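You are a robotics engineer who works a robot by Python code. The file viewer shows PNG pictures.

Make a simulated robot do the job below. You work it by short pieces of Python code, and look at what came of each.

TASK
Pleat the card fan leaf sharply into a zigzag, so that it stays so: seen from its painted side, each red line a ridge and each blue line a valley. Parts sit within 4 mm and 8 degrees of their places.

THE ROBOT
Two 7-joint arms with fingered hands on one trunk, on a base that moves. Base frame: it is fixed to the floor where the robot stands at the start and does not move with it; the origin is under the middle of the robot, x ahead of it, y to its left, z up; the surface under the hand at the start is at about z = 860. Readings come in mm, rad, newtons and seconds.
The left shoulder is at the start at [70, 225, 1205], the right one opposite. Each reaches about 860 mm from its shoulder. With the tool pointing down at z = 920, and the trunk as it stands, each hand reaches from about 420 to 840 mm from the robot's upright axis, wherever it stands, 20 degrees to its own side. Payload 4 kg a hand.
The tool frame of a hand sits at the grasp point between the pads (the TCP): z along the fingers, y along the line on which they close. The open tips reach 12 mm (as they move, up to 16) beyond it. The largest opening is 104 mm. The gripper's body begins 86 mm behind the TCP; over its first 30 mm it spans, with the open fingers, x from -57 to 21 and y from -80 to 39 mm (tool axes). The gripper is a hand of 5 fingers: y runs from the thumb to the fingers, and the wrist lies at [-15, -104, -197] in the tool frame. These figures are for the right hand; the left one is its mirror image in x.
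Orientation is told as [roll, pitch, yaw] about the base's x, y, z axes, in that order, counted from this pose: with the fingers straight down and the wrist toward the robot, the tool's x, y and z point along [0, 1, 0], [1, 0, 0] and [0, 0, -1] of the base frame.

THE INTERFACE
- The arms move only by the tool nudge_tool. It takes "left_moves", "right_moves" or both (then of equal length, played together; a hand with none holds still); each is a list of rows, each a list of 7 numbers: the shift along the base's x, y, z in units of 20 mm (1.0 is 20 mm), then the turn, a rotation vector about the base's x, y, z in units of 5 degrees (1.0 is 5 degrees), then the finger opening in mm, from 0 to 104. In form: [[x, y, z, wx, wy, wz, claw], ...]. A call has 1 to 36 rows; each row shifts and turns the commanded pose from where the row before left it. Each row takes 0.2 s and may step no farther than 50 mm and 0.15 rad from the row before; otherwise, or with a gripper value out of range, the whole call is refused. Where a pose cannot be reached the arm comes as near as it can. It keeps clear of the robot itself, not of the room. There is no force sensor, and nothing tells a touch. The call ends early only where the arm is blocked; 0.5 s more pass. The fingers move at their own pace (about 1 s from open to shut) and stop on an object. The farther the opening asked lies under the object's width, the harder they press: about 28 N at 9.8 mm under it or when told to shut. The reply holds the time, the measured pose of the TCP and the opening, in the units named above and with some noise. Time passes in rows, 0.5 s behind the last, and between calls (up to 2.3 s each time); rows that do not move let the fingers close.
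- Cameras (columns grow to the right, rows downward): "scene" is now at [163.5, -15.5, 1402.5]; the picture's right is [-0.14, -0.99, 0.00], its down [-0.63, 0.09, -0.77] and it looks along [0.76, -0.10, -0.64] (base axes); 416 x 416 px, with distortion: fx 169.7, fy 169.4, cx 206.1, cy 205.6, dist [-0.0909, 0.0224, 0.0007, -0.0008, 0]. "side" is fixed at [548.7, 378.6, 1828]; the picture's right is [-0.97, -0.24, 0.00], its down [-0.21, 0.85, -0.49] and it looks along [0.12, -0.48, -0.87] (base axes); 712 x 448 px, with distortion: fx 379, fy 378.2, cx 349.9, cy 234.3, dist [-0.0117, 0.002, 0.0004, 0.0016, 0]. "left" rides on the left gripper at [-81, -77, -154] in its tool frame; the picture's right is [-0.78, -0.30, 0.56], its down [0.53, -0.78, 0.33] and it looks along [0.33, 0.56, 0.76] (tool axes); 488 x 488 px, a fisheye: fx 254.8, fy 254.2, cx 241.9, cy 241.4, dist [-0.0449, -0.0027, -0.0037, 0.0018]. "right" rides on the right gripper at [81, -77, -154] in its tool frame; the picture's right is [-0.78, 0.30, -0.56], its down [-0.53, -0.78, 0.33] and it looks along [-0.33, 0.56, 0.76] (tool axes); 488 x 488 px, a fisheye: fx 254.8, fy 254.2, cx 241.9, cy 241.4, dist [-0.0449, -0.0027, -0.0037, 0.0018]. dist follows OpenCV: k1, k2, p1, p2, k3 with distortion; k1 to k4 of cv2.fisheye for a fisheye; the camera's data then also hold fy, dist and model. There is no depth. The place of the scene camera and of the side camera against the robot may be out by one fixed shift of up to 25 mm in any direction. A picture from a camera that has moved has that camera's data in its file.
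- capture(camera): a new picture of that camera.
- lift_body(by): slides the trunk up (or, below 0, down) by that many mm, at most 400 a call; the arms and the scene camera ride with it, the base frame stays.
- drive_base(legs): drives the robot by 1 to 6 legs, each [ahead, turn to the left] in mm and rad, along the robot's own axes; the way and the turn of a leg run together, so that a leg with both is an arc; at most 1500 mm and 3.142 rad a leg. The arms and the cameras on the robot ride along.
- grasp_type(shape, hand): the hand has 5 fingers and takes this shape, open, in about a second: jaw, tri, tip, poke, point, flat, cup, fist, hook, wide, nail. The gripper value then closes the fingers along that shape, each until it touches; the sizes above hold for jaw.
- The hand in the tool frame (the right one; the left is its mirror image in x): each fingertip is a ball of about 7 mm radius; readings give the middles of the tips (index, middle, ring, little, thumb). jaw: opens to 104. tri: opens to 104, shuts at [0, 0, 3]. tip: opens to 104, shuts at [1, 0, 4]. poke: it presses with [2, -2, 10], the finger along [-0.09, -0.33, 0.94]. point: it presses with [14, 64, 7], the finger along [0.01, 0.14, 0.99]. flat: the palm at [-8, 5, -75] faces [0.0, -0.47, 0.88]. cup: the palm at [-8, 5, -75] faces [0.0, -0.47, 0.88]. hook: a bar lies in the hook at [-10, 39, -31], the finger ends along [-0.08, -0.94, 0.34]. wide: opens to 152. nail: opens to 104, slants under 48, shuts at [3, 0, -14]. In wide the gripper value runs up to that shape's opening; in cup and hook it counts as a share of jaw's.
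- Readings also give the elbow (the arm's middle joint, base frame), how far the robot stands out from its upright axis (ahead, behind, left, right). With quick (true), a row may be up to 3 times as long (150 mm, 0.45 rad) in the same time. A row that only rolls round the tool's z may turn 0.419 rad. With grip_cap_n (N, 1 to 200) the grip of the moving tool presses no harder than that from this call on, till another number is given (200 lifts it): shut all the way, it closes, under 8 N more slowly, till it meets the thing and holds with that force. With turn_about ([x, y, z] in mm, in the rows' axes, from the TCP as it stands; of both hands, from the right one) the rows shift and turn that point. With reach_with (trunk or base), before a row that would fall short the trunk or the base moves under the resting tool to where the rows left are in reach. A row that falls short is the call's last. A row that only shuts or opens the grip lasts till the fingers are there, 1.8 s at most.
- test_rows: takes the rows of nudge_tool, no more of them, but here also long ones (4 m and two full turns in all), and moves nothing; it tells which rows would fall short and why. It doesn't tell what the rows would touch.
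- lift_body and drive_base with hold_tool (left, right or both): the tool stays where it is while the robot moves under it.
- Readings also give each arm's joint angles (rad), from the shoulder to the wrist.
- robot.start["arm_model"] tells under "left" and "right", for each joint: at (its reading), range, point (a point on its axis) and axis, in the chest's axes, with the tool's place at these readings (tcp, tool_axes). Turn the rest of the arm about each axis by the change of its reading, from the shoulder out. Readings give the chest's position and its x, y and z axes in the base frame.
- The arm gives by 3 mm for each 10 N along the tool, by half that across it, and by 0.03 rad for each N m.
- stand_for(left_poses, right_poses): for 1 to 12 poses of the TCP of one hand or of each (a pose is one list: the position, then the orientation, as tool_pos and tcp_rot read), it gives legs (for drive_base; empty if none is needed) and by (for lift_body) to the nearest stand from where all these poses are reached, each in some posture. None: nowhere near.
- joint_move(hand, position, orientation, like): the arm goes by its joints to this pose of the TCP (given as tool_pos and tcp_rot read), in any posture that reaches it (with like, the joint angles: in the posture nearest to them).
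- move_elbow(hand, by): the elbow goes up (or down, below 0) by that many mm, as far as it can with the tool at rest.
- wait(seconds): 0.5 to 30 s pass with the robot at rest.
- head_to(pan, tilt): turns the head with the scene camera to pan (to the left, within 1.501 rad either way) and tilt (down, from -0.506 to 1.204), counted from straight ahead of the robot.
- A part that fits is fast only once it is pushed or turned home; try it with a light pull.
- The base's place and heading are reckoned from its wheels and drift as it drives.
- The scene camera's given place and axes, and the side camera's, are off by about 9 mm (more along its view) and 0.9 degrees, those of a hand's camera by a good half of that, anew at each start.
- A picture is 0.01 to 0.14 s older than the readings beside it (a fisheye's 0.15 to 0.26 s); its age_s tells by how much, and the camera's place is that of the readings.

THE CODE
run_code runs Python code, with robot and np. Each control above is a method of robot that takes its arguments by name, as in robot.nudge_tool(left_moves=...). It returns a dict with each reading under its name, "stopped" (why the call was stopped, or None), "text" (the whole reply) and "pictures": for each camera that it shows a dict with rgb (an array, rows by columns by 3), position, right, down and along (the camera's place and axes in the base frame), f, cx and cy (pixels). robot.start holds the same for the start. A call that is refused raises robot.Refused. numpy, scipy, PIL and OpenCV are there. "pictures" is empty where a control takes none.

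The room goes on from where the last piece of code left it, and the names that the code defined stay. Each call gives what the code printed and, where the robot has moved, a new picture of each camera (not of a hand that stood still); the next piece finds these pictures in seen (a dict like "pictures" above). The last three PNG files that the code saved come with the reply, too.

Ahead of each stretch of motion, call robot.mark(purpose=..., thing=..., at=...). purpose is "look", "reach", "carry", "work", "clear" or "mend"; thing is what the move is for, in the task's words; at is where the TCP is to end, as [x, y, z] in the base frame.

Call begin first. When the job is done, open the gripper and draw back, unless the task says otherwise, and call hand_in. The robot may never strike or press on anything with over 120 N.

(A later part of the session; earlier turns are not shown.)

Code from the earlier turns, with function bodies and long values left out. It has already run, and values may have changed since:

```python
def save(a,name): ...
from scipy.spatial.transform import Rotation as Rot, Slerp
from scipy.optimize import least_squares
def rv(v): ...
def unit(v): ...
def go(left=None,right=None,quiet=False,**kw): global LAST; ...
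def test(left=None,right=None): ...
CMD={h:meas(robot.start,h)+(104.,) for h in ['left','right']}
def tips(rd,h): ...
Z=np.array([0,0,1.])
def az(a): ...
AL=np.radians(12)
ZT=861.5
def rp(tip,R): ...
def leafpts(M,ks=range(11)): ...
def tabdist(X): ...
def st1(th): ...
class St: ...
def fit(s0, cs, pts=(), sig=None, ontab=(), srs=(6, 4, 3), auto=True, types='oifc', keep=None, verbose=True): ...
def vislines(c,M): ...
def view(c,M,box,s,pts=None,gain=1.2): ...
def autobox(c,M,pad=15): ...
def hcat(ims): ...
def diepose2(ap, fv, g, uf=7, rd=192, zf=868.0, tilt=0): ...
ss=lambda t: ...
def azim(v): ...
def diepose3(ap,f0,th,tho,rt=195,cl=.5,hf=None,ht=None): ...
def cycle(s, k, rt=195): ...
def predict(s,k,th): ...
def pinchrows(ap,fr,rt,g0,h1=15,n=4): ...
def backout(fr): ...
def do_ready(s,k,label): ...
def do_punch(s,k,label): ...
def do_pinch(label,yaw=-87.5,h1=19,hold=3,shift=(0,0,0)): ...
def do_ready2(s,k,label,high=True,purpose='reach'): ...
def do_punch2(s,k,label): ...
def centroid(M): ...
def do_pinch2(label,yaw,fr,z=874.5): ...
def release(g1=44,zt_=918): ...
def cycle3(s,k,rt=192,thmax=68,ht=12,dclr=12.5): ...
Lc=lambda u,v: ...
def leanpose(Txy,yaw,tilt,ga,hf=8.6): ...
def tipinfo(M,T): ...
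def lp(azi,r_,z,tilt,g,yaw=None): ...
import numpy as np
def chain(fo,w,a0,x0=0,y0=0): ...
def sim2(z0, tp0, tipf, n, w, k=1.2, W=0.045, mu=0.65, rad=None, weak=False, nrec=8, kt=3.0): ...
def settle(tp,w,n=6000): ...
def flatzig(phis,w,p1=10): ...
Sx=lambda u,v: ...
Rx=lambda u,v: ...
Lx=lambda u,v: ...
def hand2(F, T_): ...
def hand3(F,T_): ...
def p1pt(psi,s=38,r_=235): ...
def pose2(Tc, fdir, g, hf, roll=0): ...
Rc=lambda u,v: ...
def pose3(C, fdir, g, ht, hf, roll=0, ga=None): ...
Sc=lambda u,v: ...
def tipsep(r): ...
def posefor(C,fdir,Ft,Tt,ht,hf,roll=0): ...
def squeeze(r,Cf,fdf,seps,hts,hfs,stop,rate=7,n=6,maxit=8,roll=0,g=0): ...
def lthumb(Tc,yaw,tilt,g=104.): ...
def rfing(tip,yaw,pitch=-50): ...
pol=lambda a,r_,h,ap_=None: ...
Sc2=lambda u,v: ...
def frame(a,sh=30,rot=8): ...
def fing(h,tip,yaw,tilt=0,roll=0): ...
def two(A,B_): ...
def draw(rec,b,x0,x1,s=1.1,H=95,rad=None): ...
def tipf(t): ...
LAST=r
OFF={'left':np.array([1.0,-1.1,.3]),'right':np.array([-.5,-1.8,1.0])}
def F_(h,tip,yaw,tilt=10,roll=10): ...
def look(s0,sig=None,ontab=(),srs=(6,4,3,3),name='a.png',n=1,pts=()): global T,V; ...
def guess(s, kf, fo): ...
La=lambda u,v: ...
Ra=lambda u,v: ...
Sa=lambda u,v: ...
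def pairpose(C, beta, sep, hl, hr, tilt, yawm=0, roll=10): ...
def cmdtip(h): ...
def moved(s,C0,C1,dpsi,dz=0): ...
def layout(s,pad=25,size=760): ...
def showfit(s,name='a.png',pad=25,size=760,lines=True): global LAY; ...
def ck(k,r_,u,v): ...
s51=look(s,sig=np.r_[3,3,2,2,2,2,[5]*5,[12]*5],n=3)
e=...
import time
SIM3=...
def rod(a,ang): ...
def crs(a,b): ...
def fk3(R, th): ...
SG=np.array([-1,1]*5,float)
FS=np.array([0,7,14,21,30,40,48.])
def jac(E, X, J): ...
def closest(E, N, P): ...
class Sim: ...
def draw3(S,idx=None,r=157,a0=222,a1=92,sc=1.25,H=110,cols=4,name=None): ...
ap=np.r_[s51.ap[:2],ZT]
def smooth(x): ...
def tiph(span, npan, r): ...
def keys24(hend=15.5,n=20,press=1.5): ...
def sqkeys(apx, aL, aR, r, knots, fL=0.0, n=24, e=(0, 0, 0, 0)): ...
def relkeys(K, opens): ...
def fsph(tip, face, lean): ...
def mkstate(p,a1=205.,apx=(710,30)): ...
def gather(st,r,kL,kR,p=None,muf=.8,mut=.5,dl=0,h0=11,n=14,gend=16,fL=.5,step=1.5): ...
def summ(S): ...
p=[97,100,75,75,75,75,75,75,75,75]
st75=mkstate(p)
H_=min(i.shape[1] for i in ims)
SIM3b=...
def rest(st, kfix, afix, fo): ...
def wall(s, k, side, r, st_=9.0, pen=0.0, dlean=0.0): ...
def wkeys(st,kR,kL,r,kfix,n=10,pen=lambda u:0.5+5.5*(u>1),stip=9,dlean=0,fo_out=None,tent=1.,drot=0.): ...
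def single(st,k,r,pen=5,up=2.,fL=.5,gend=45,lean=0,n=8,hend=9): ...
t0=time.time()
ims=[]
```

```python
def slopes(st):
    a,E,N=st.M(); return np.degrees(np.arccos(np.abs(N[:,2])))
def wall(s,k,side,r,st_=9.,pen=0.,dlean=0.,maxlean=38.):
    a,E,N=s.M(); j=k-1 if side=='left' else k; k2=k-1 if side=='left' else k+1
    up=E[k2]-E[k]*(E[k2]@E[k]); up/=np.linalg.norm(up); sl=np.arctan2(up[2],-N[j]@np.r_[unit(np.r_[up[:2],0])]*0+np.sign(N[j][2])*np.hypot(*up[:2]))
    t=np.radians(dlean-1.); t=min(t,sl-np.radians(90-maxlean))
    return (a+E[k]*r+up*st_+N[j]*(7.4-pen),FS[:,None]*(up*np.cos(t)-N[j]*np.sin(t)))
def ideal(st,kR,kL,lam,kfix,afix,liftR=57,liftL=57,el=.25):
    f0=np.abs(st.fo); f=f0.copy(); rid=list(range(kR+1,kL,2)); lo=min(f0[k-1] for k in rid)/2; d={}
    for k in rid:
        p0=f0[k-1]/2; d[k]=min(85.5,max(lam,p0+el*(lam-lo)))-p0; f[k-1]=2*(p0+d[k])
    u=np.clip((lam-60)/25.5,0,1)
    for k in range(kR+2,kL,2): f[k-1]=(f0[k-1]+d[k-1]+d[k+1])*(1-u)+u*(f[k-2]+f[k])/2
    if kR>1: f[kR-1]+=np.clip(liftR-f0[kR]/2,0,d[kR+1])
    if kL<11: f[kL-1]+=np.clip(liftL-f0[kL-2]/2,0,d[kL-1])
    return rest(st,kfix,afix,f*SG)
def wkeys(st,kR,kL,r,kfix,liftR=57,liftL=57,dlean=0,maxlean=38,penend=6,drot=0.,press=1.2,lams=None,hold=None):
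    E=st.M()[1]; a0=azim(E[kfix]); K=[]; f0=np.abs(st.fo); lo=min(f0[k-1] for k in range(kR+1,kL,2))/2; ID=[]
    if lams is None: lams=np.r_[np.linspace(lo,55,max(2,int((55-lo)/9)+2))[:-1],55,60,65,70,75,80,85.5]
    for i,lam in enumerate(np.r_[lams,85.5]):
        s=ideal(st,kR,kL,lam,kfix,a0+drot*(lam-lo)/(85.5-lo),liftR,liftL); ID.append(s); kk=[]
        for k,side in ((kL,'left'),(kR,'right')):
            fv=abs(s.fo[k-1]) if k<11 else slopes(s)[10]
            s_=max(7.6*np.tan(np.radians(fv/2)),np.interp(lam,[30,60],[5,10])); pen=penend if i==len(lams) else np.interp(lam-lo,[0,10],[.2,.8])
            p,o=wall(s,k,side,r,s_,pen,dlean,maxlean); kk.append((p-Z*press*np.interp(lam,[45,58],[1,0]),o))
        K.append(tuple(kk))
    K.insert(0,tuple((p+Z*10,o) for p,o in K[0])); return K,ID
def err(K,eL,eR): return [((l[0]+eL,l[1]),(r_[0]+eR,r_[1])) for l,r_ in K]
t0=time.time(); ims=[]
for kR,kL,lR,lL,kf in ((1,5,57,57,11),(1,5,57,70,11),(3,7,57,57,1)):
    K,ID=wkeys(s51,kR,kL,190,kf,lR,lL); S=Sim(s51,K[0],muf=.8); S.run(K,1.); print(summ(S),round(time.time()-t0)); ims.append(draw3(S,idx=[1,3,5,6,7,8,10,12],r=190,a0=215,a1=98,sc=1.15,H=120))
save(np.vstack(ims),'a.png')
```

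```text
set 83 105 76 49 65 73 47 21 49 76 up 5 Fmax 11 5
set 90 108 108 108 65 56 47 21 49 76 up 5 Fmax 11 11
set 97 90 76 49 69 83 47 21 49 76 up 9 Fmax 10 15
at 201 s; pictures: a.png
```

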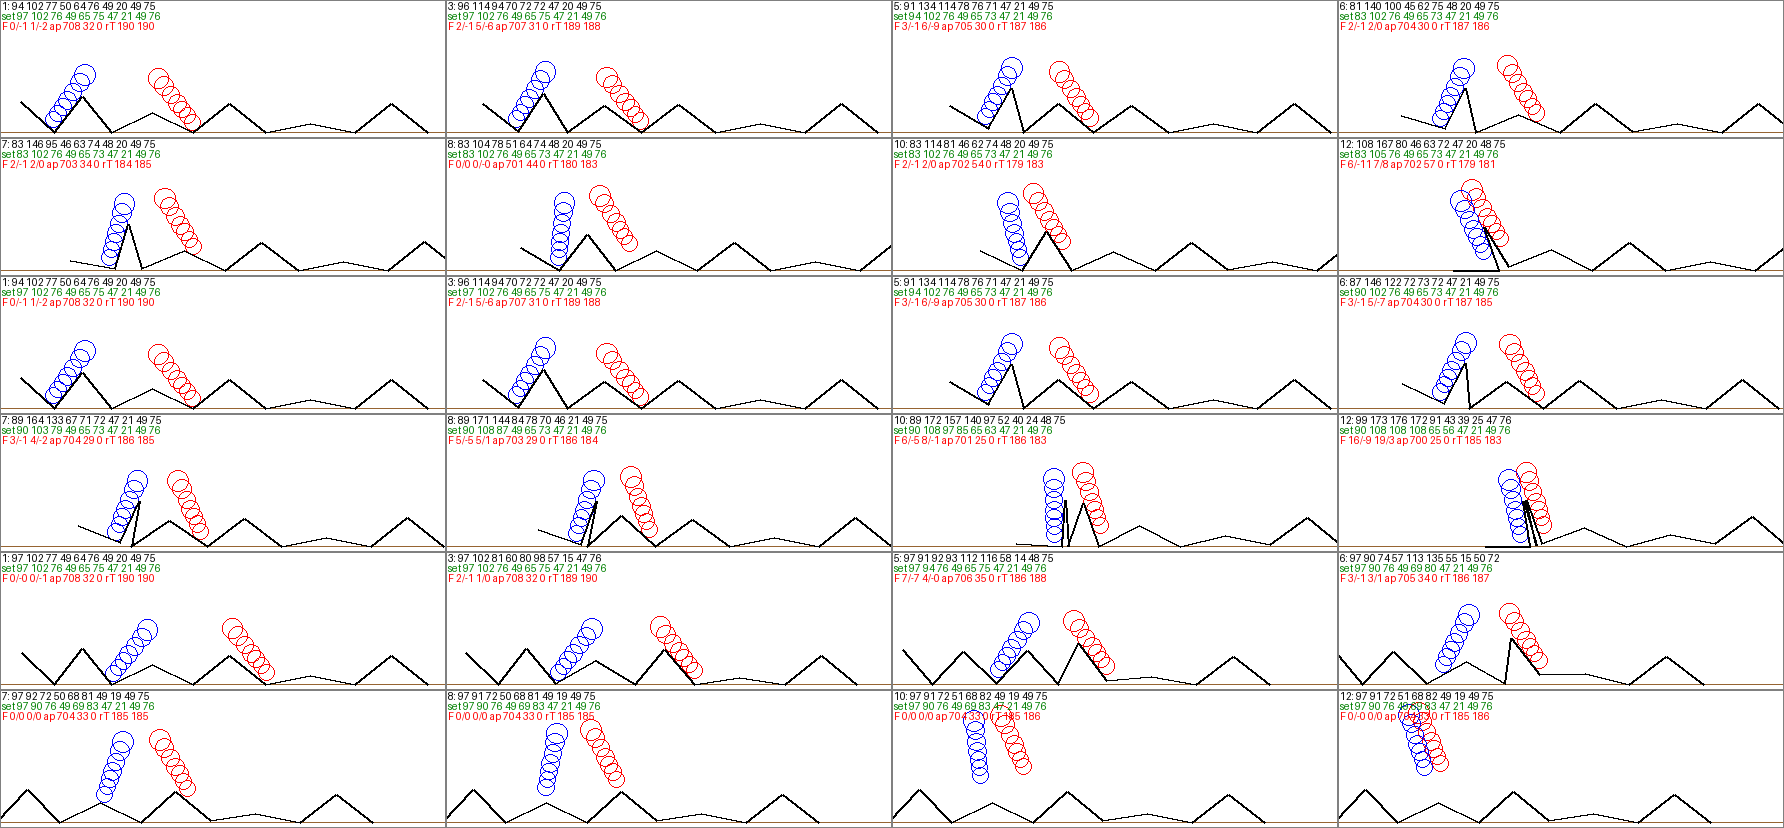

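```python
def gkeys(st,r,kR,kL,leans,hs,phs=(50,58,65,71,77,82,85.5),fL=.5,penend=5,maxlean=38,drot=0):
    apx=np.r_[st.ap[:2],ZT]; E=st.M()[1]; aL=azim(E[kL])%360; aR=azim(E[kR])%360; npan=kL-kR; w=2*r*np.sin(AL/2); sl=slopes(st); K=[]
    g0=np.radians(aR-aL)*r; ph0=np.degrees(np.arccos(g0/npan/w))
    def key(g,lns,hh,phe,dz=0,pen=0):
        d=np.degrees((g0-g)/r); out=[]; rot=drot*(g0-g)/g0
        for a_,sg,ln,ph in ((aL+d*fL,1,lns[0],phe[0]),(aR-d*(1-fL),-1,lns[1],phe[1])):
            off=np.degrees((7.4/np.sin(np.radians(ph))-hh/np.tan(np.radians(ph))-pen)/r); x=a_-sg*off+rot
            out.append(fsph(pol(x,r,hh+dz,apx),x+90*sg,ln))
        return tuple(out)
    l0=[min(maxlean,88-sl[kL-1]),min(maxlean,88-sl[kR])]; p0=[sl[kL-1],sl[kR]]
    K=[key(g0,l0,hs[0],p0,10),key(g0,l0,hs[0],p0)]
    for ph,ln,hh in zip(phs,leans,hs):
        if ph>ph0+3: K.append(key(npan*w*np.cos(np.radians(ph)),[ln,ln],hh,[ph,ph]))
    K.append(key(npan*w*np.cos(np.radians(85.5)),[leans[-1]]*2,hs[-1],[85.5]*2,pen=penend)); return K
def rung(st,K,p=None,step=2.,lim=40,**kw):
    S=Sim(st,K[0],p=p,**kw)
    for k_ in K:
        S.run([k_],step); a,R,th=S.rec[-1][:3]
        if (a[2]+fk3(R,th)[0][1::2,2]*200).max()>lim: break
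    return S
PRE={'w75':[97,75,100,75,100,75,100,100,100,100],'w85':[97,85,100,85,100,85,100,100,100,100],'a85':[90]+[85]*9,'ends':[97,75,76,100,100,100,100,100,55,50]}
STS={k_:mkstate(v_) for k_,v_ in PRE.items()}
t0=time.time(); ims=[]
for nm in PRE:
  for leans in ([38,31,24,18,12,7,3],[38,32,30,28,22,12,3]):
    K=gkeys(STS[nm],170,1,11,leans,[11,11,11,12,12,13,14]); S=rung(STS[nm],K,PRE[nm]); print(nm,leans,summ(S),len(S.rec),round(time.time()-t0))
    ims.append(draw3(S,idx=range(2,8),cols=6,r=170,a0=212,a1=115,sc=1.08,H=85))
save(np.vstack(ims),'a.png')
```

```text
w75 [38, 31, 24, 18, 12, 7, 3] set 88 72 84 75 66 75 37 104 67 100 up 131 Fmax 9 6 2
w75 [38, 32, 30, 28, 22, 12, 3] set 88 75 84 75 63 75 40 108 69 92 up 111 Fmax 7 6 4
w85 [38, 31, 24, 18, 12, 7, 3] set 92 85 92 85 71 85 38 108 69 100 up 100 Fmax 7 6 5
w85 [38, 32, 30, 28, 22, 12, 3] set 92 85 92 85 71 85 58 101 100 100 up 120 Fmax 7 6 7
a85 [38, 31, 24, 18, 12, 7, 3] set 90 62 85 85 62 85 56 85 85 85 up 103 Fmax 7 5 8
a85 [38, 32, 30, 28, 22, 12, 3] set 90 85 85 85 78 85 58 85 84 85 up 94 Fmax 7 5 9
ends [38, 31, 24, 18, 12, 7, 3] set 90 108 108 108 108 108 108 108 55 35 up 7 Fmax 7 10 13
ends [38, 32, 30, 28, 22, 12, 3] set 90 108 108 108 108 108 108 108 55 35 up 7 Fmax 7 10 16
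at 201 s; pictures: a.png
```

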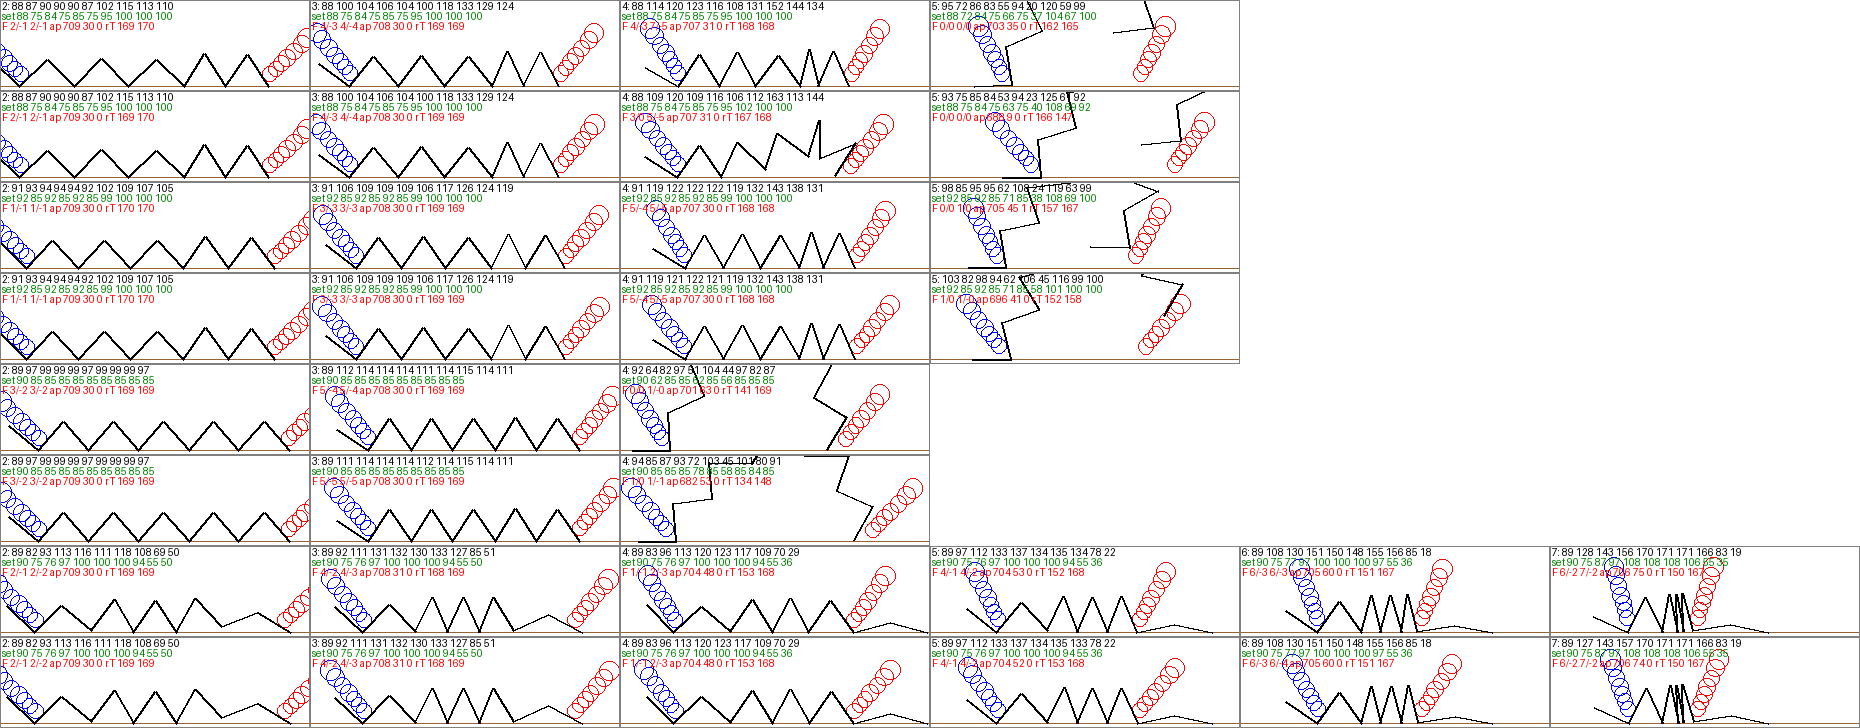

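```python
def fsph(tip,face,lean):
    f=az(face); t=np.radians(lean); up=Z*np.cos(t)+f*np.sin(t)
    return (np.array(tip,float),FS[:,None]*up)
t0=time.time(); ims=[]
for nm in ('w75','w85','a85'):
  for r_,leans,hs in ((170,[38,31,24,18,12,7,3],[11,11,11,12,12,13,14]),(170,[38,32,30,28,22,12,3],[11,11,11,12,12,13,14]),(170,[20,20,15,12,8,5,3],[13,17,19,20,20,20,20])):
    K=gkeys(STS[nm],r_,1,11,leans,hs); S=rung(STS[nm],K,PRE[nm]); print(nm,leans,summ(S),len(S.rec),round(time.time()-t0))
    ims.append(draw3(S,idx=range(3,9),cols=6,r=170,a0=212,a1=115,sc=1.08,H=85))
save(np.vstack(ims),'a.png')
```

```text
w75 [38, 31, 24, 18, 12, 7, 3] set 97 108 108 108 108 108 108 108 108 108 up 8 Fmax 7 10 4
w75 [38, 32, 30, 28, 22, 12, 3] set 97 108 108 108 108 108 108 108 108 108 up 8 Fmax 9 10 7
w75 [20, 20, 15, 12, 8, 5, 3] set 97 108 108 108 108 108 108 108 108 108 up 10 Fmax 9 10 11
w85 [38, 31, 24, 18, 12, 7, 3] set 97 108 108 108 108 108 108 108 108 108 up 12 Fmax 9 10 16
w85 [38, 32, 30, 28, 22, 12, 3] set 97 108 108 108 108 108 108 108 108 108 up 20 Fmax 7 10 21
w85 [20, 20, 15, 12, 8, 5, 3] set 97 108 108 108 108 108 108 108 108 108 up 3 Fmax 7 10 25
a85 [38, 31, 24, 18, 12, 7, 3] set 90 64 85 85 57 91 45 85 85 44 up 100 Fmax 7 5 27
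a85 [38, 32, 30, 28, 22, 12, 3] set 90 38 86 84 48 94 45 81 85 55 up 96 Fmax 7 5 30
a85 [20, 20, 15, 12, 8, 5, 3] set 90 108 108 108 108 108 108 108 108 108 up 3 Fmax 9 10 33
at 201 s; pictures: a.png
```

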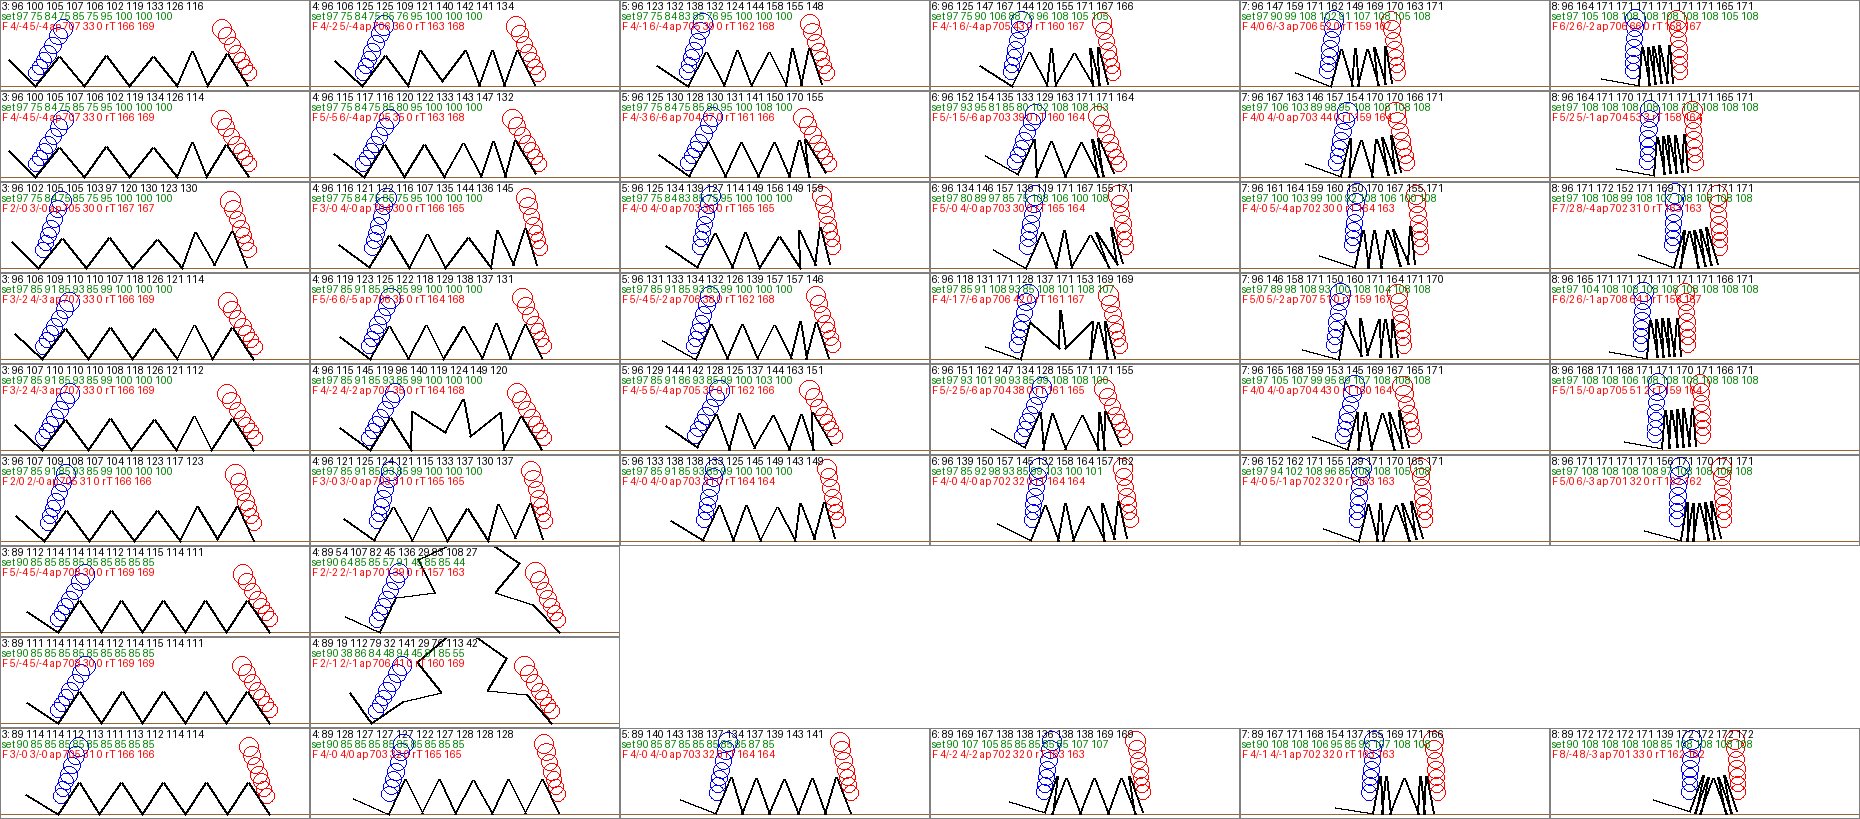

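```python
exec(SIM3b[SIM3b.index('class Sim'):SIM3b.index('def fsph')].replace("VIS=np.r_[[.002]*3,[40]*3,[3]*10,[.001]*6]","VIS=np.r_[[.0005]*3,[8]*3,[.5]*10,[.001]*6]").replace('range(40)','range(60)').replace('de<2e-5','de<5e-6'))
PRE.update({'B':[97,80,76,100,100,60,55,100,100,100],'C':[97,80,76,100,100,75,50,95,50,55],'a75':[97]+[75]*9,'D':[97,80,76,80,100,100,100,100,55,55]})
STS={k_:mkstate(v_) for k_,v_ in PRE.items()}
t0=time.time(); ims=[]
for nm,W_ in (('w75',.005),('a85',.005),('a75',.045),('B',.045),('C',.045),('D',.045)):
    K=gkeys(STS[nm],170,1,11,[20,20,15,12,8,5,3],[13,17,19,20,20,20,20],maxlean=20); S=rung(STS[nm],K,PRE[nm],W=W_); print(nm,W_,summ(S),len(S.rec),round(time.time()-t0))
    ims.append(draw3(S,idx=range(2,8),cols=6,r=170,a0=212,a1=110,sc=1.03,H=85))
save(np.vstack(ims),'a.png')
```

```text
Traceback (most recent call last):
  File "code139", line 6, in <module>
    K=gkeys(STS[nm],170,1,11,[20,20,15,12,8,5,3],[13,17,19,20,20,20,20],maxlean=20); S=rung(STS[nm],K,PRE[nm],W=W_); print(nm,W_,summ(S),len(S.rec),round(time.time()-t0))
                                                                                                                                 ~~~~^^^
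  File "code133", line 3, in summ
    return 'set '+' '.join('%d'%x for x in S.p)+' up %.0f Fmax %.0f'%(up,max(np.linalg.norm(r_[5],axis=1).max() for r_ in S.rec[:-1]))
                                                                         ~~~^^^^^^^^^^^^^^^^^^^^^^^^^^^^^^^^^^^^^^^^^^^^^^^^^^^^^^^^^
ValueError: max() iterable argument is empty
at 201 s; pictures: none, as the robot has not moved
```

```python
def summ(S): 
    up=max((a[2]+fk3(R,th)[0][1::2,2]*200).max() for a,R,th,*_ in S.rec)
    return 'set '+' '.join('%d'%x for x in S.p)+' up %.0f Fmax %.0f'%(up,max(np.linalg.norm(r_[5],axis=1).max() for r_ in S.rec))
def rung(st,K,p=None,step=2.,lim=40,W2=.045,**kw):
    S=Sim(st,K[0],p=p,**kw)
    for i,k_ in enumerate(K):
        if i==3: S.W=W2
        S.run([k_],step); a,R,th=S.rec[-1][:3]
        if i>2 and (a[2]+fk3(R,th)[0][1::2,2]*200).max()>lim: break
    return S
def stack(ims,name='a.png'):
    W_=max(i.shape[1] for i in ims); save(np.vstack([np.pad(i,((0,0),(0,W_-i.shape[1]),(0,0)),constant_values=255) for i in ims]),name)
t0=time.time(); ims=[]
for nm,W_ in (('w75',.005),('a85',.005),('a75',.045),('B',.045),('C',.045),('D',.045)):
    K=gkeys(STS[nm],170,1,11,[20,20,15,12,8,5,3],[13,17,19,20,20,20,20],maxlean=20); S=rung(STS[nm],K,PRE[nm],W2=W_); print(nm,W_,summ(S),len(S.rec),round(time.time()-t0))
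    ims.append(draw3(S,idx=range(1,7),cols=6,r=170,a0=212,a1=110,sc=1.03,H=85))
stack(ims)
```

```text
w75 0.005 set 97 108 108 108 108 108 108 108 108 108 up 12 Fmax 14 10 5
a85 0.005 set 90 108 108 108 108 108 108 108 108 108 up 3 Fmax 11 10 9
a75 0.045 set 97 108 108 108 108 108 108 108 108 108 up 3 Fmax 11 10 13
B 0.045 set 97 80 108 86 45 108 27 85 108 96 up 110 Fmax 5 7 18
C 0.045 set 97 80 76 82 100 75 43 80 50 55 up 81 Fmax 2 4 20
D 0.045 set 97 68 76 80 100 100 59 97 55 55 up 89 Fmax 3 4 22
at 201 s; pictures: a.png
```

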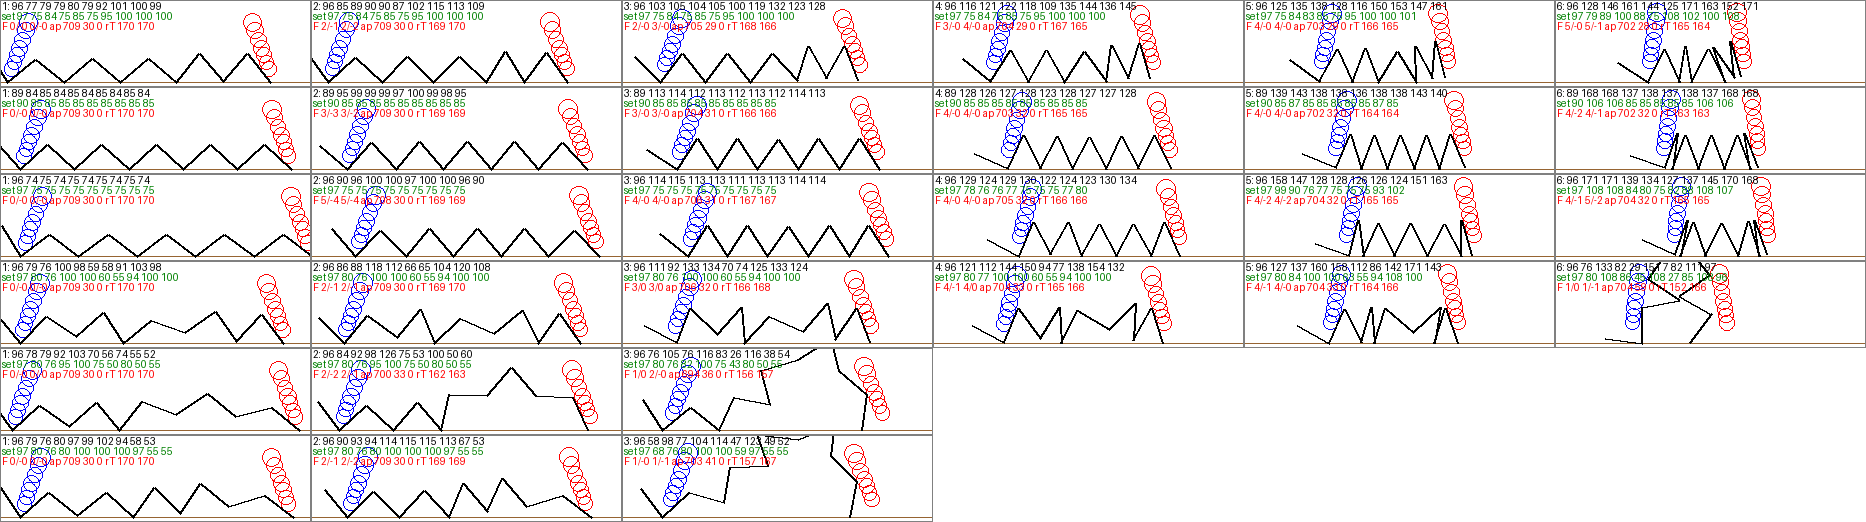

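```python
def pkeys(st,kR,kL,r,knots,fL=0.,dR=0,dL=0):
    # knots: gap between the tip centres (first: 0 = as it lies), hl, hr, leanL, leanR
    apx=np.r_[st.ap[:2],ZT]; E=st.M()[1]; aL=azim(E[kL])%360+np.degrees(dL/r); aR=azim(E[kR])%360-np.degrees(dR/r); kn=np.array(knots,float); g0=np.radians(aR-aL)*r; kn[0,0]=g0; K=[]
    def key(g,hl,hr,tl,tr):
        d=np.degrees((g0-g)/r); l=aL+d*fL; rr=aR-d*(1-fL)
        return (fsph(pol(l,r,hl,apx),l+90,tl),fsph(pol(rr,r,hr,apx),rr-90,tr))
    K.append(key(g0,16,16,*kn[0,3:]))
    for row in kn: K.append(key(*row))
    return K
def rkeys(K,apx,opens):
    # opens: (arc by which the left, the right tip has gone back, hl, hr, lean)
    (pl,_),(pr,_)=K[-1]; out=[]; r=np.linalg.norm(((pl+pr)/2-apx)[:2]); l0=azim(pl-apx); r0=azim(pr-apx)
    for dl,dr,hl,hr,ln in opens:
        l=l0-np.degrees(dl/r); rr=r0+np.degrees(dr/r); out.append((fsph(pol(l,r,hl,apx),l+90,ln),fsph(pol(rr,r,hr,apx),rr-90,ln)))
    return out
kn1=[(0,9,7,2,2),(90,10,7,2,2),(70,11,7,2,2),(52,12,7.5,2,2),(42,12,9,2,2),(34,13,12,0,0),(27,14,15,-2,-2),(20,15,17,-5,-5),(10,16,18,-7,-7)]
op1=[(2,10,17,19,-5),(4,24,17,19,0),(6,42,16,18,2),(8,62,16,18,2),(9,72,24,26,2),(9,74,48,48,2)]
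K1=pkeys(s51,3,7,165,kn1,fL=1.); K1+=rkeys(K1,ap,op1)
t0=time.time(); ims=[]
for muf,mut,eL,eR in ((.8,.5,0,0),(.65,.4,1.5,1.5),(1.,.6,-1.5,-1.5),(1.,.5,2,-1.5)):
    S=Sim(s51,K1[0],muf=muf,mut=mut); S.run(err(K1,Z*eL,Z*eR),1.5); print(summ(S),np.round(S.st().ap,0),round(time.time()-t0))
    ims.append(draw3(S,idx=[2,4,5,6,7,9,12,15],cols=4,r=165,a0=240,a1=105,sc=1.15,H=75))
    if eL==0: S1=S; S.st().info()
stack(ims)
```

```text
set 97 51 76 108 108 107 47 21 49 76 up 7 Fmax 22 [703.  39. 861.] 5
apex [703.1  39.4 861.5] edge_d 230.3 folds [ -97.3   50.5  -79.5  106.2 -112.8  104.9  -52.8   17.7  -51.1   75.4]
 azim [-123.8 -127.6 -138.5 -149.3 -156.5 -163.7 -169.9 -178.1  169.9  158.2  148.7  139.2]
 z_out [49.3 -0.  22.6 -0.  41.9 -0.  44.6  6.6 11.5 -0.  32.2 -0. ]
 z_in [16.8 -0.   7.7 -0.  14.2 -0.  15.2  2.2  3.9 -0.  11.  -0. ]
 d_out [ 68.2  52.8  23.7   0.3  -6.7 -16.8 -15.5 -18.4  -7.6  12.5  37.3  64.1]
set 97 54 76 108 108 107 47 21 49 76 up 8 Fmax 22 [703.  36. 861.] 10
set 97 51 75 108 108 108 47 21 49 76 up 6 Fmax 22 [704.  40. 861.] 15
set 97 43 73 108 108 107 47 21 49 76 up 7 Fmax 22 [703.  41. 861.] 21
at 201 s; pictures: a.png
```

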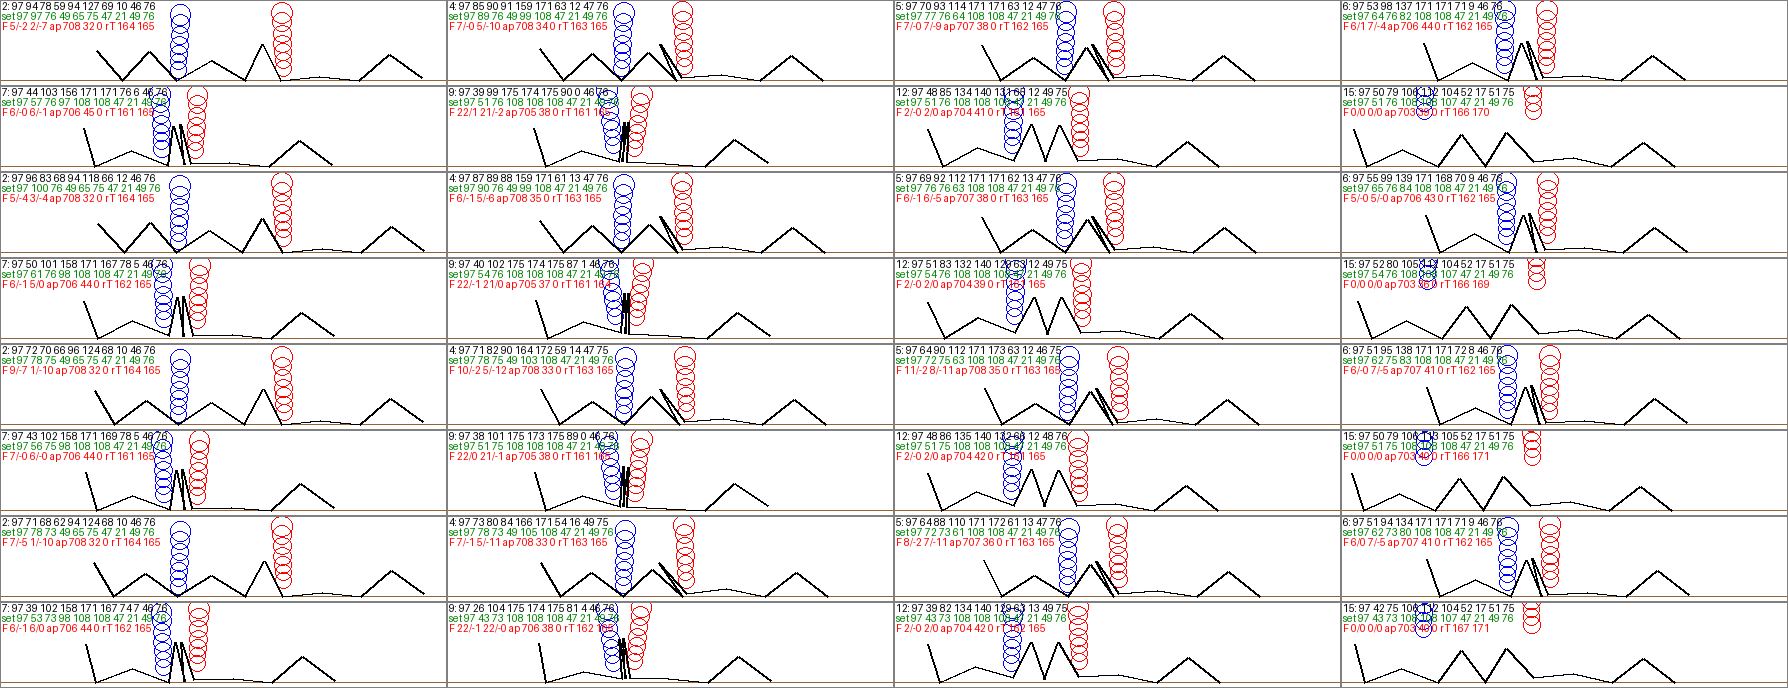

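```python
from scipy.interpolate import PchipInterpolator
def cur5(h):
    R=CMD[h][1]; yaw=azim(R[:,1]); return np.r_[cmdtip(h),yaw,np.degrees(np.arcsin(-R[2,1]/np.cos(np.radians(10))))]
def pose5(h,k): return F_(h,k[:3],k[3],k[4])
def get5(h):
    p,R,_=CMD[h]; f=lambda x:Rot.from_matrix(F_(h,np.zeros(3),x[0],x[1])[1]@R.T).as_rotvec()
    x=least_squares(f,[azim(R[:,1]),10]).x; return np.r_[cmdtip(h),x]
def k5(key,yaws=None):
    out=[]
    for i,(p,o) in enumerate(key):
        out.append(np.r_[p,yaws[i],8+np.degrees(np.arcsin(o[-1]@az(yaws[i])/FS[-1]))])
    return out
def flow(KL,KR,step=5.,rows=None,ease=.25,astep=5.):
    A=np.c_[np.vstack([get5('left')]+list(KL)),np.vstack([get5('right')]+list(KR))]; d=np.diff(A,axis=0)
    seg=np.max([np.linalg.norm(d[:,0:3],axis=1)/step,np.linalg.norm(d[:,5:8],axis=1)/step,np.linalg.norm(d[:,3:5],axis=1)/astep,np.linalg.norm(d[:,8:10],axis=1)/astep,np.full(len(d),1e-3)],axis=0) if rows is None else np.array(rows,float)
    t=np.r_[0,np.cumsum(seg)]; n=int(np.ceil(t[-1]*(1+ease*.5))); v=np.ones(n)
    if ease and n>3: v[0]=v[-1]=.55
    u=np.cumsum(v)/v.sum()*t[-1]; X=PchipInterpolator(t,A)(u)
    return [pose5('left',x[:5]) for x in X],[pose5('right',x[5:]) for x in X]
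def tiperr():
    e={h:tips(LAST,h)[0]-cmdtip(h) for h in ('left','right')}; print('tip err',{h:np.round(v,1).tolist() for h,v in e.items()},'dist',round(float(np.linalg.norm(tips(LAST,'left')[0]-tips(LAST,'right')[0])),1)); return e
print(get5('left'),get5('right'))
ap=np.r_[s51.ap[:2],ZT]
KL=[np.r_[pol(154,158,41),-105,10],np.r_[pol(146.5,164,30),-112,10],np.r_[pol(145.3,165,16),-114,10]]
KR=[np.r_[pol(194,161,46),98,10],np.r_[pol(186.8,164,34),96,10],np.r_[pol(185.6,165,16),95,10]]
PL,PR=flow(KL,KR,step=14); print(len(PL)); print(test(PL,PR))
robot.mark(purpose='reach',thing='card fan leaf, the valleys beside the second and third ridge',at=[float(x) for x in PR[-1][0]])
go(PL,PR); tiperr(); s52=look(s51,sig=np.r_[2,2,1,1,1,1,[3]*10])
```

```text
[577.67517956  62.56159165 905.5        -94.9         10.        ] [578.56871868 -37.51109039 908.5        100.3         10.        ]
7
every row is in reach
left fingertips at the last pose, as now bent (base frame): [[573.0, 126.0, 877.0], [608.0, 174.0, 949.0], [622.0, 169.0, 957.0], [632.0, 164.0, 964.0], [577.0, 155.0, 909.0]]
right fingertips at the last pose, as now bent (base frame): [[546.0, 16.0, 879.0], [563.0, -41.0, 950.0], [578.0, -41.0, 959.0], [589.0, -39.0, 965.0], [539.0, -12.0, 909.0]]
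left pos [610.9 177.2 889. ] rpy [  10.   10. -114.] grip 0.0 err [ 0.5 -0.1 -1.7] [-0.  0. -0.] q [ 1.5   0.61 -1.44  1.19  1.93 -1.43 -1.5 ]
right pos [564.2 -44.  893.4] rpy [-10.   10.   94.9] grip 95.9 err [ 0.1 -1.7  3.3] [-0.   0.  -0.1] q [ 1.46  0.49 -1.38  1.51  1.64 -1.24 -0.74]
tip err {'left': [0.0, 0.2, -2.1], 'right': [1.9, 0.4, 2.8]} dist 113.2
apex [709.4  32.4 861.7] edge_d 235.7 folds [-101.2  100.8  -73.    50.4  -64.3   74.4  -47.7   22.   -50.1   76.5]
 azim [-150.6 -158.8 -165.9 -174.   175.1  164.3  154.8  145.2  133.4  121.7  112.2  102.9]
 z_out [35.8 -2.2 40.1  1.7 23.8  0.9 33.   1.3 10.4 -0.7 31.  -2.4]
 z_in [12.3 -0.6 13.8  0.7  8.2  0.5 11.4  0.6  3.7 -0.1 10.7 -0.7]
 d_out [  6.   -7.3  -9.5 -14.2  -7.3   6.1  27.3  50.9  89.5 133.6 173.3 212.5]
 sd folds [1.  0.9 1.  1.  0.9 1.1 1.8 1.6 1.9 1.5] rms 0.74 [42, 51, 40]
r 166 az 145.4 h 13.9 ['P7 n=10.0 s0=26.3 s1=8.3', 'P8 n=12.8 s0=1.8 s1=32.6']
r 165 az 185.6 h 18.8 ['P3 n=12.7 s0=22.0 s1=12.3', 'P4 n=15.5 s0=8.5 s1=25.7']
at 203 s; pictures: scene, right, left, side, a.png
```

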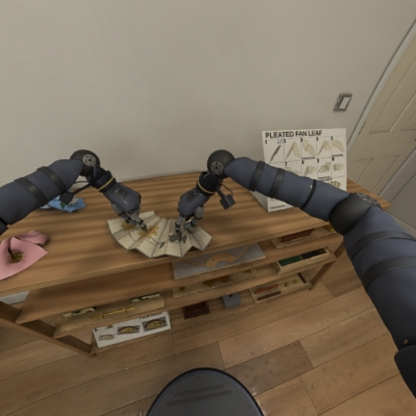

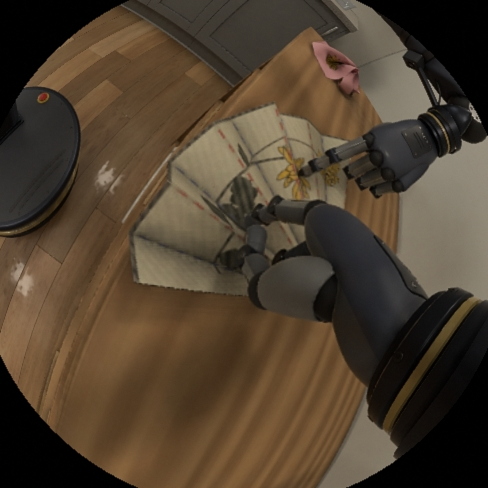

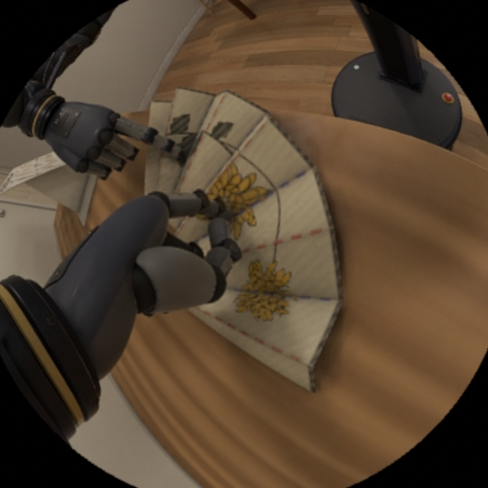

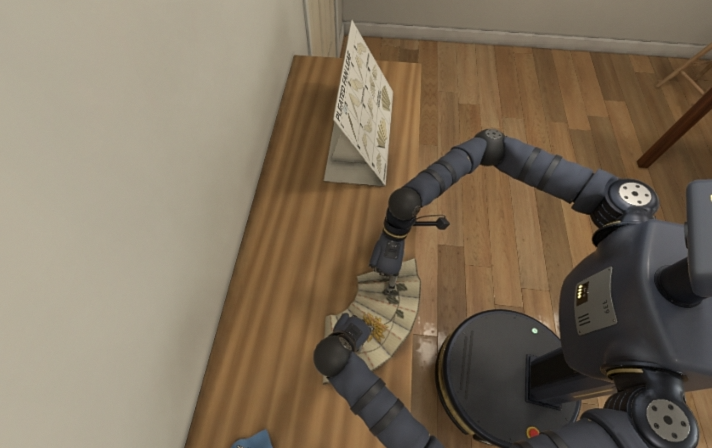

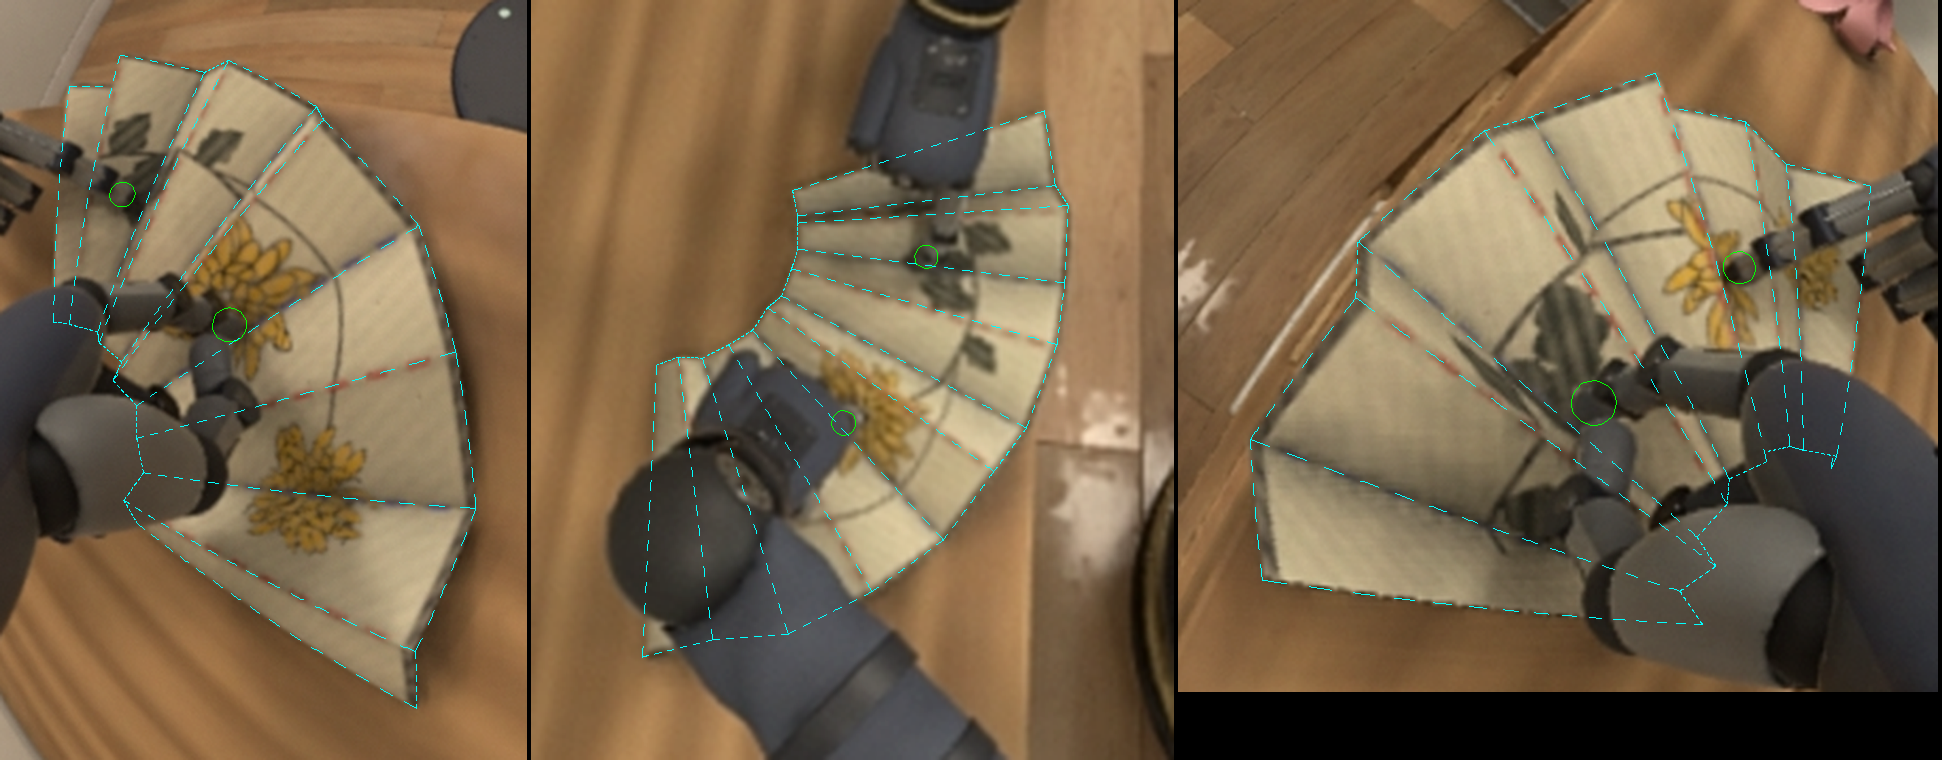

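```python
def avgerr(n=6):
    L=[robot.capture(camera='scene') for i in range(n)]
    return {h:np.mean([tips(l,h)[0] for l in L],0)-cmdtip(h) for h in ('left','right')}
e=avgerr(); print(e)
for h in e: OFF[h]=OFF[h]+e[h]
print(OFF)
ap=np.r_[709.1,32.3,ZT]; sA=St(ap,s51.R,s51.fo,s51.kref)
K1=pkeys(sA,3,7,165,kn1,fL=1.,dR=.5); K1+=rkeys(K1,ap,op1)
def to5(K,yl,yr):
    L=[];R=[]
    for key,a,b in zip(K,yl,yr): l,r_=k5(key,(a,b)); L.append(l); R.append(r_)
    return L,R
yl=[-114,-114,-110,-105,-100,-97,-94,-91,-89,-87]; yr=[95]*10
KL,KR=to5(K1[:10],yl,yr); print(np.round(np.c_[KL,KR],1))
PL,PR=flow(KL[1:6],KR[1:6],step=5); print(len(PL)); print(test(PL,PR)[:40])
robot.mark(purpose='work',thing='card fan leaf, squeeze the second and third ridge together',at=[float(x) for x in PL[-1][0]])
go(PL,PR); tiperr()
S=Sim(sA,K1[0],muf=.9); S.run(K1[:6],1.5); s53=look(S.st(),sig=np.r_[6,6,2,3,3,4,[10]*10])
```

```text
Traceback (most recent call last):
  File "code144", line 4, in <module>
    e=avgerr(); print(e)
  File "code144", line 3, in avgerr
    return {h:np.mean([tips(l,h)[0] for l in L],0)-cmdtip(h) for h in ('left','right')}
                       ~~~~^^^^^
  File "code9", line 4, in tips
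    p,R=meas(rd,h); return p+np.array(rd[h+'_fingertips'])@R.T
        ~~~~^^^^^^
KeyError: 'left_tool_pos'
at 203 s; pictures: none, as the robot has not moved
```

```python
OFF['left']=OFF['left']+np.array([.3,.2,-2.2]); OFF['right']=OFF['right']+np.array([1.7,.7,2.4])
ap=np.r_[709.1,32.3,ZT]; sA=St(ap,s51.R,s51.fo,s51.kref)
K1=pkeys(sA,3,7,165,kn1,fL=1.,dR=.5); K1+=rkeys(K1,ap,op1)
def to5(K,yl,yr):
    L=[];R=[]
    for key,a,b in zip(K,yl,yr): l,r_=k5(key,(a,b)); L.append(l); R.append(r_)
    return L,R
yl=[-114,-114,-110,-105,-100,-97,-94,-91,-89,-87]; yr=[95]*10
KL,KR=to5(K1[:10],yl,yr); print(np.round(np.c_[KL,KR],1))
PL,PR=flow(KL[1:6],KR[1:6],step=5); print(len(PL)); print(test(PL,PR)[:40])
robot.mark(purpose='work',thing='card fan leaf, squeeze the second and third ridge together',at=[float(x) for x in PL[-1][0]])
go(PL,PR); tiperr()
S=Sim(sA,K1[0],muf=.9); S.run(K1[:6],1.5); S.st().info(); s53=look(S.st(),sig=np.r_[6,6,2,3,3,4,[10]*10])
```

```text
[[ 573.5  126.3  877.5 -114.    10.   544.9   15.9  877.5   95.    10. ]
 [ 573.5  126.3  870.5 -114.    10.   544.9   15.9  868.5   95.    10. ]
 [ 560.2  103.4  871.5 -110.    10.   544.9   15.9  868.5   95.    10. ]
 [ 552.7   84.9  872.5 -105.    10.   544.9   15.9  868.5   95.    10. ]
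 [ 547.9   67.6  873.5 -100.    10.   544.9   15.9  869.    95.    10. ]
 [ 546.1   57.7  873.5  -97.    10.   544.9   15.9  870.5   95.    10. ]
 [ 545.    49.8  874.5  -94.     8.   544.9   15.9  873.5   95.     8. ]
 [ 544.4   42.8  875.5  -91.     6.   544.9   15.9  876.5   95.     6. ]
 [ 544.1   35.8  876.5  -89.     3.   544.9   15.9  878.5   95.     3. ]
 [ 544.2   25.9  877.5  -87.     1.   544.9   15.9  879.5   95.     1. ]]
20
every row is in reach
left fingertips at
left pos [565.7 117.6 889.9] rpy [  9.9  10.1 -96.8] grip 0.0 err [-0.7  0.1  1. ] [0.2 0.1 0.2] q [ 1.55  0.66 -1.51  1.54  1.81 -1.19 -0.93]
right pos [562.5 -45.6 883.8] rpy [-10.    9.7  94.9] grip 0.1 err [-0.1 -2.4  3.1] [ 0.3  0.1 -0.1] q [ 1.44  0.5  -1.38  1.52  1.63 -1.23 -0.74]
tip err {'left': [-1.3, 0.2, 2.6], 'right': [0.2, -3.4, -0.3]} dist 45.8
apex [707.7  38.8 861.5] edge_d 234.8 folds [ -97.2   72.3  -94.3  113.5 -171.1  171.8  -63.    13.   -47.4   76.3]
 azim [-146.5 -152.4 -162.1 -171.8 -178.3  175.1 -179.9  173.6  161.7  149.8  140.4  131. ]
 z_out [45.2 -0.  31.  -0.1 43.7 -0.  47.5  3.4  7.7  0.  32.6  0.1]
 z_in [15.4 -0.  10.5 -0.1 14.8 -0.  16.1  1.1  2.6 -0.  11.1 -0. ]
 d_out [ 13.7  -0.2  -9.3 -15.2 -10.   -9.3  -8.5  -7.8  10.1  37.3  66.4  97.2]
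apex [708.1  35.4 860.9] edge_d 234.8 folds [-109.3   61.6  -77.   116.5 -179.7  167.8  -57.5    5.   -50.1   78.6]
 azim [-148.6 -152.1 -161.8 -172.6  179.6  175.   179.6  172.7  160.7  148.7  140.4  130.3]
 z_out [48.  -1.7 29.1  5.9 45.8 -2.2 45.9  3.   4.5  1.2 38.8 10.1]
 z_in [15.9 -1.   9.5  1.6 15.2 -1.1 15.2  0.6  1.1  0.  12.8  3. ]
 d_out [ 10.5   0.3  -9.3 -15.1  -8.5  -9.1  -8.4  -6.8  11.8  40.1  67.1  99.7]
 sd folds [1.2 1.5 1.8 2.9 1.3 2.9 2.7 2.2 2.3 1.2] rms 0.8 [31, 34, 30]
r 166 az 172.2 h 14.6 ['P5 n=13.7 s0=22.5 s1=12.0', 'P6 n=-13.6 s0=12.0 s1=22.4', 'P7 n=8.6 s0=24.8 s1=9.7', 'P8 n=12.8 s0=2.0 s1=32.4']
r 165 az 188.0 h 8.7 ['P3 n=3.6 s0=30.5 s1=3.9', 'P4 n=4.6 s0=2.7 s1=31.7']
at 208 s; pictures: scene, right, left, side, a.png
```

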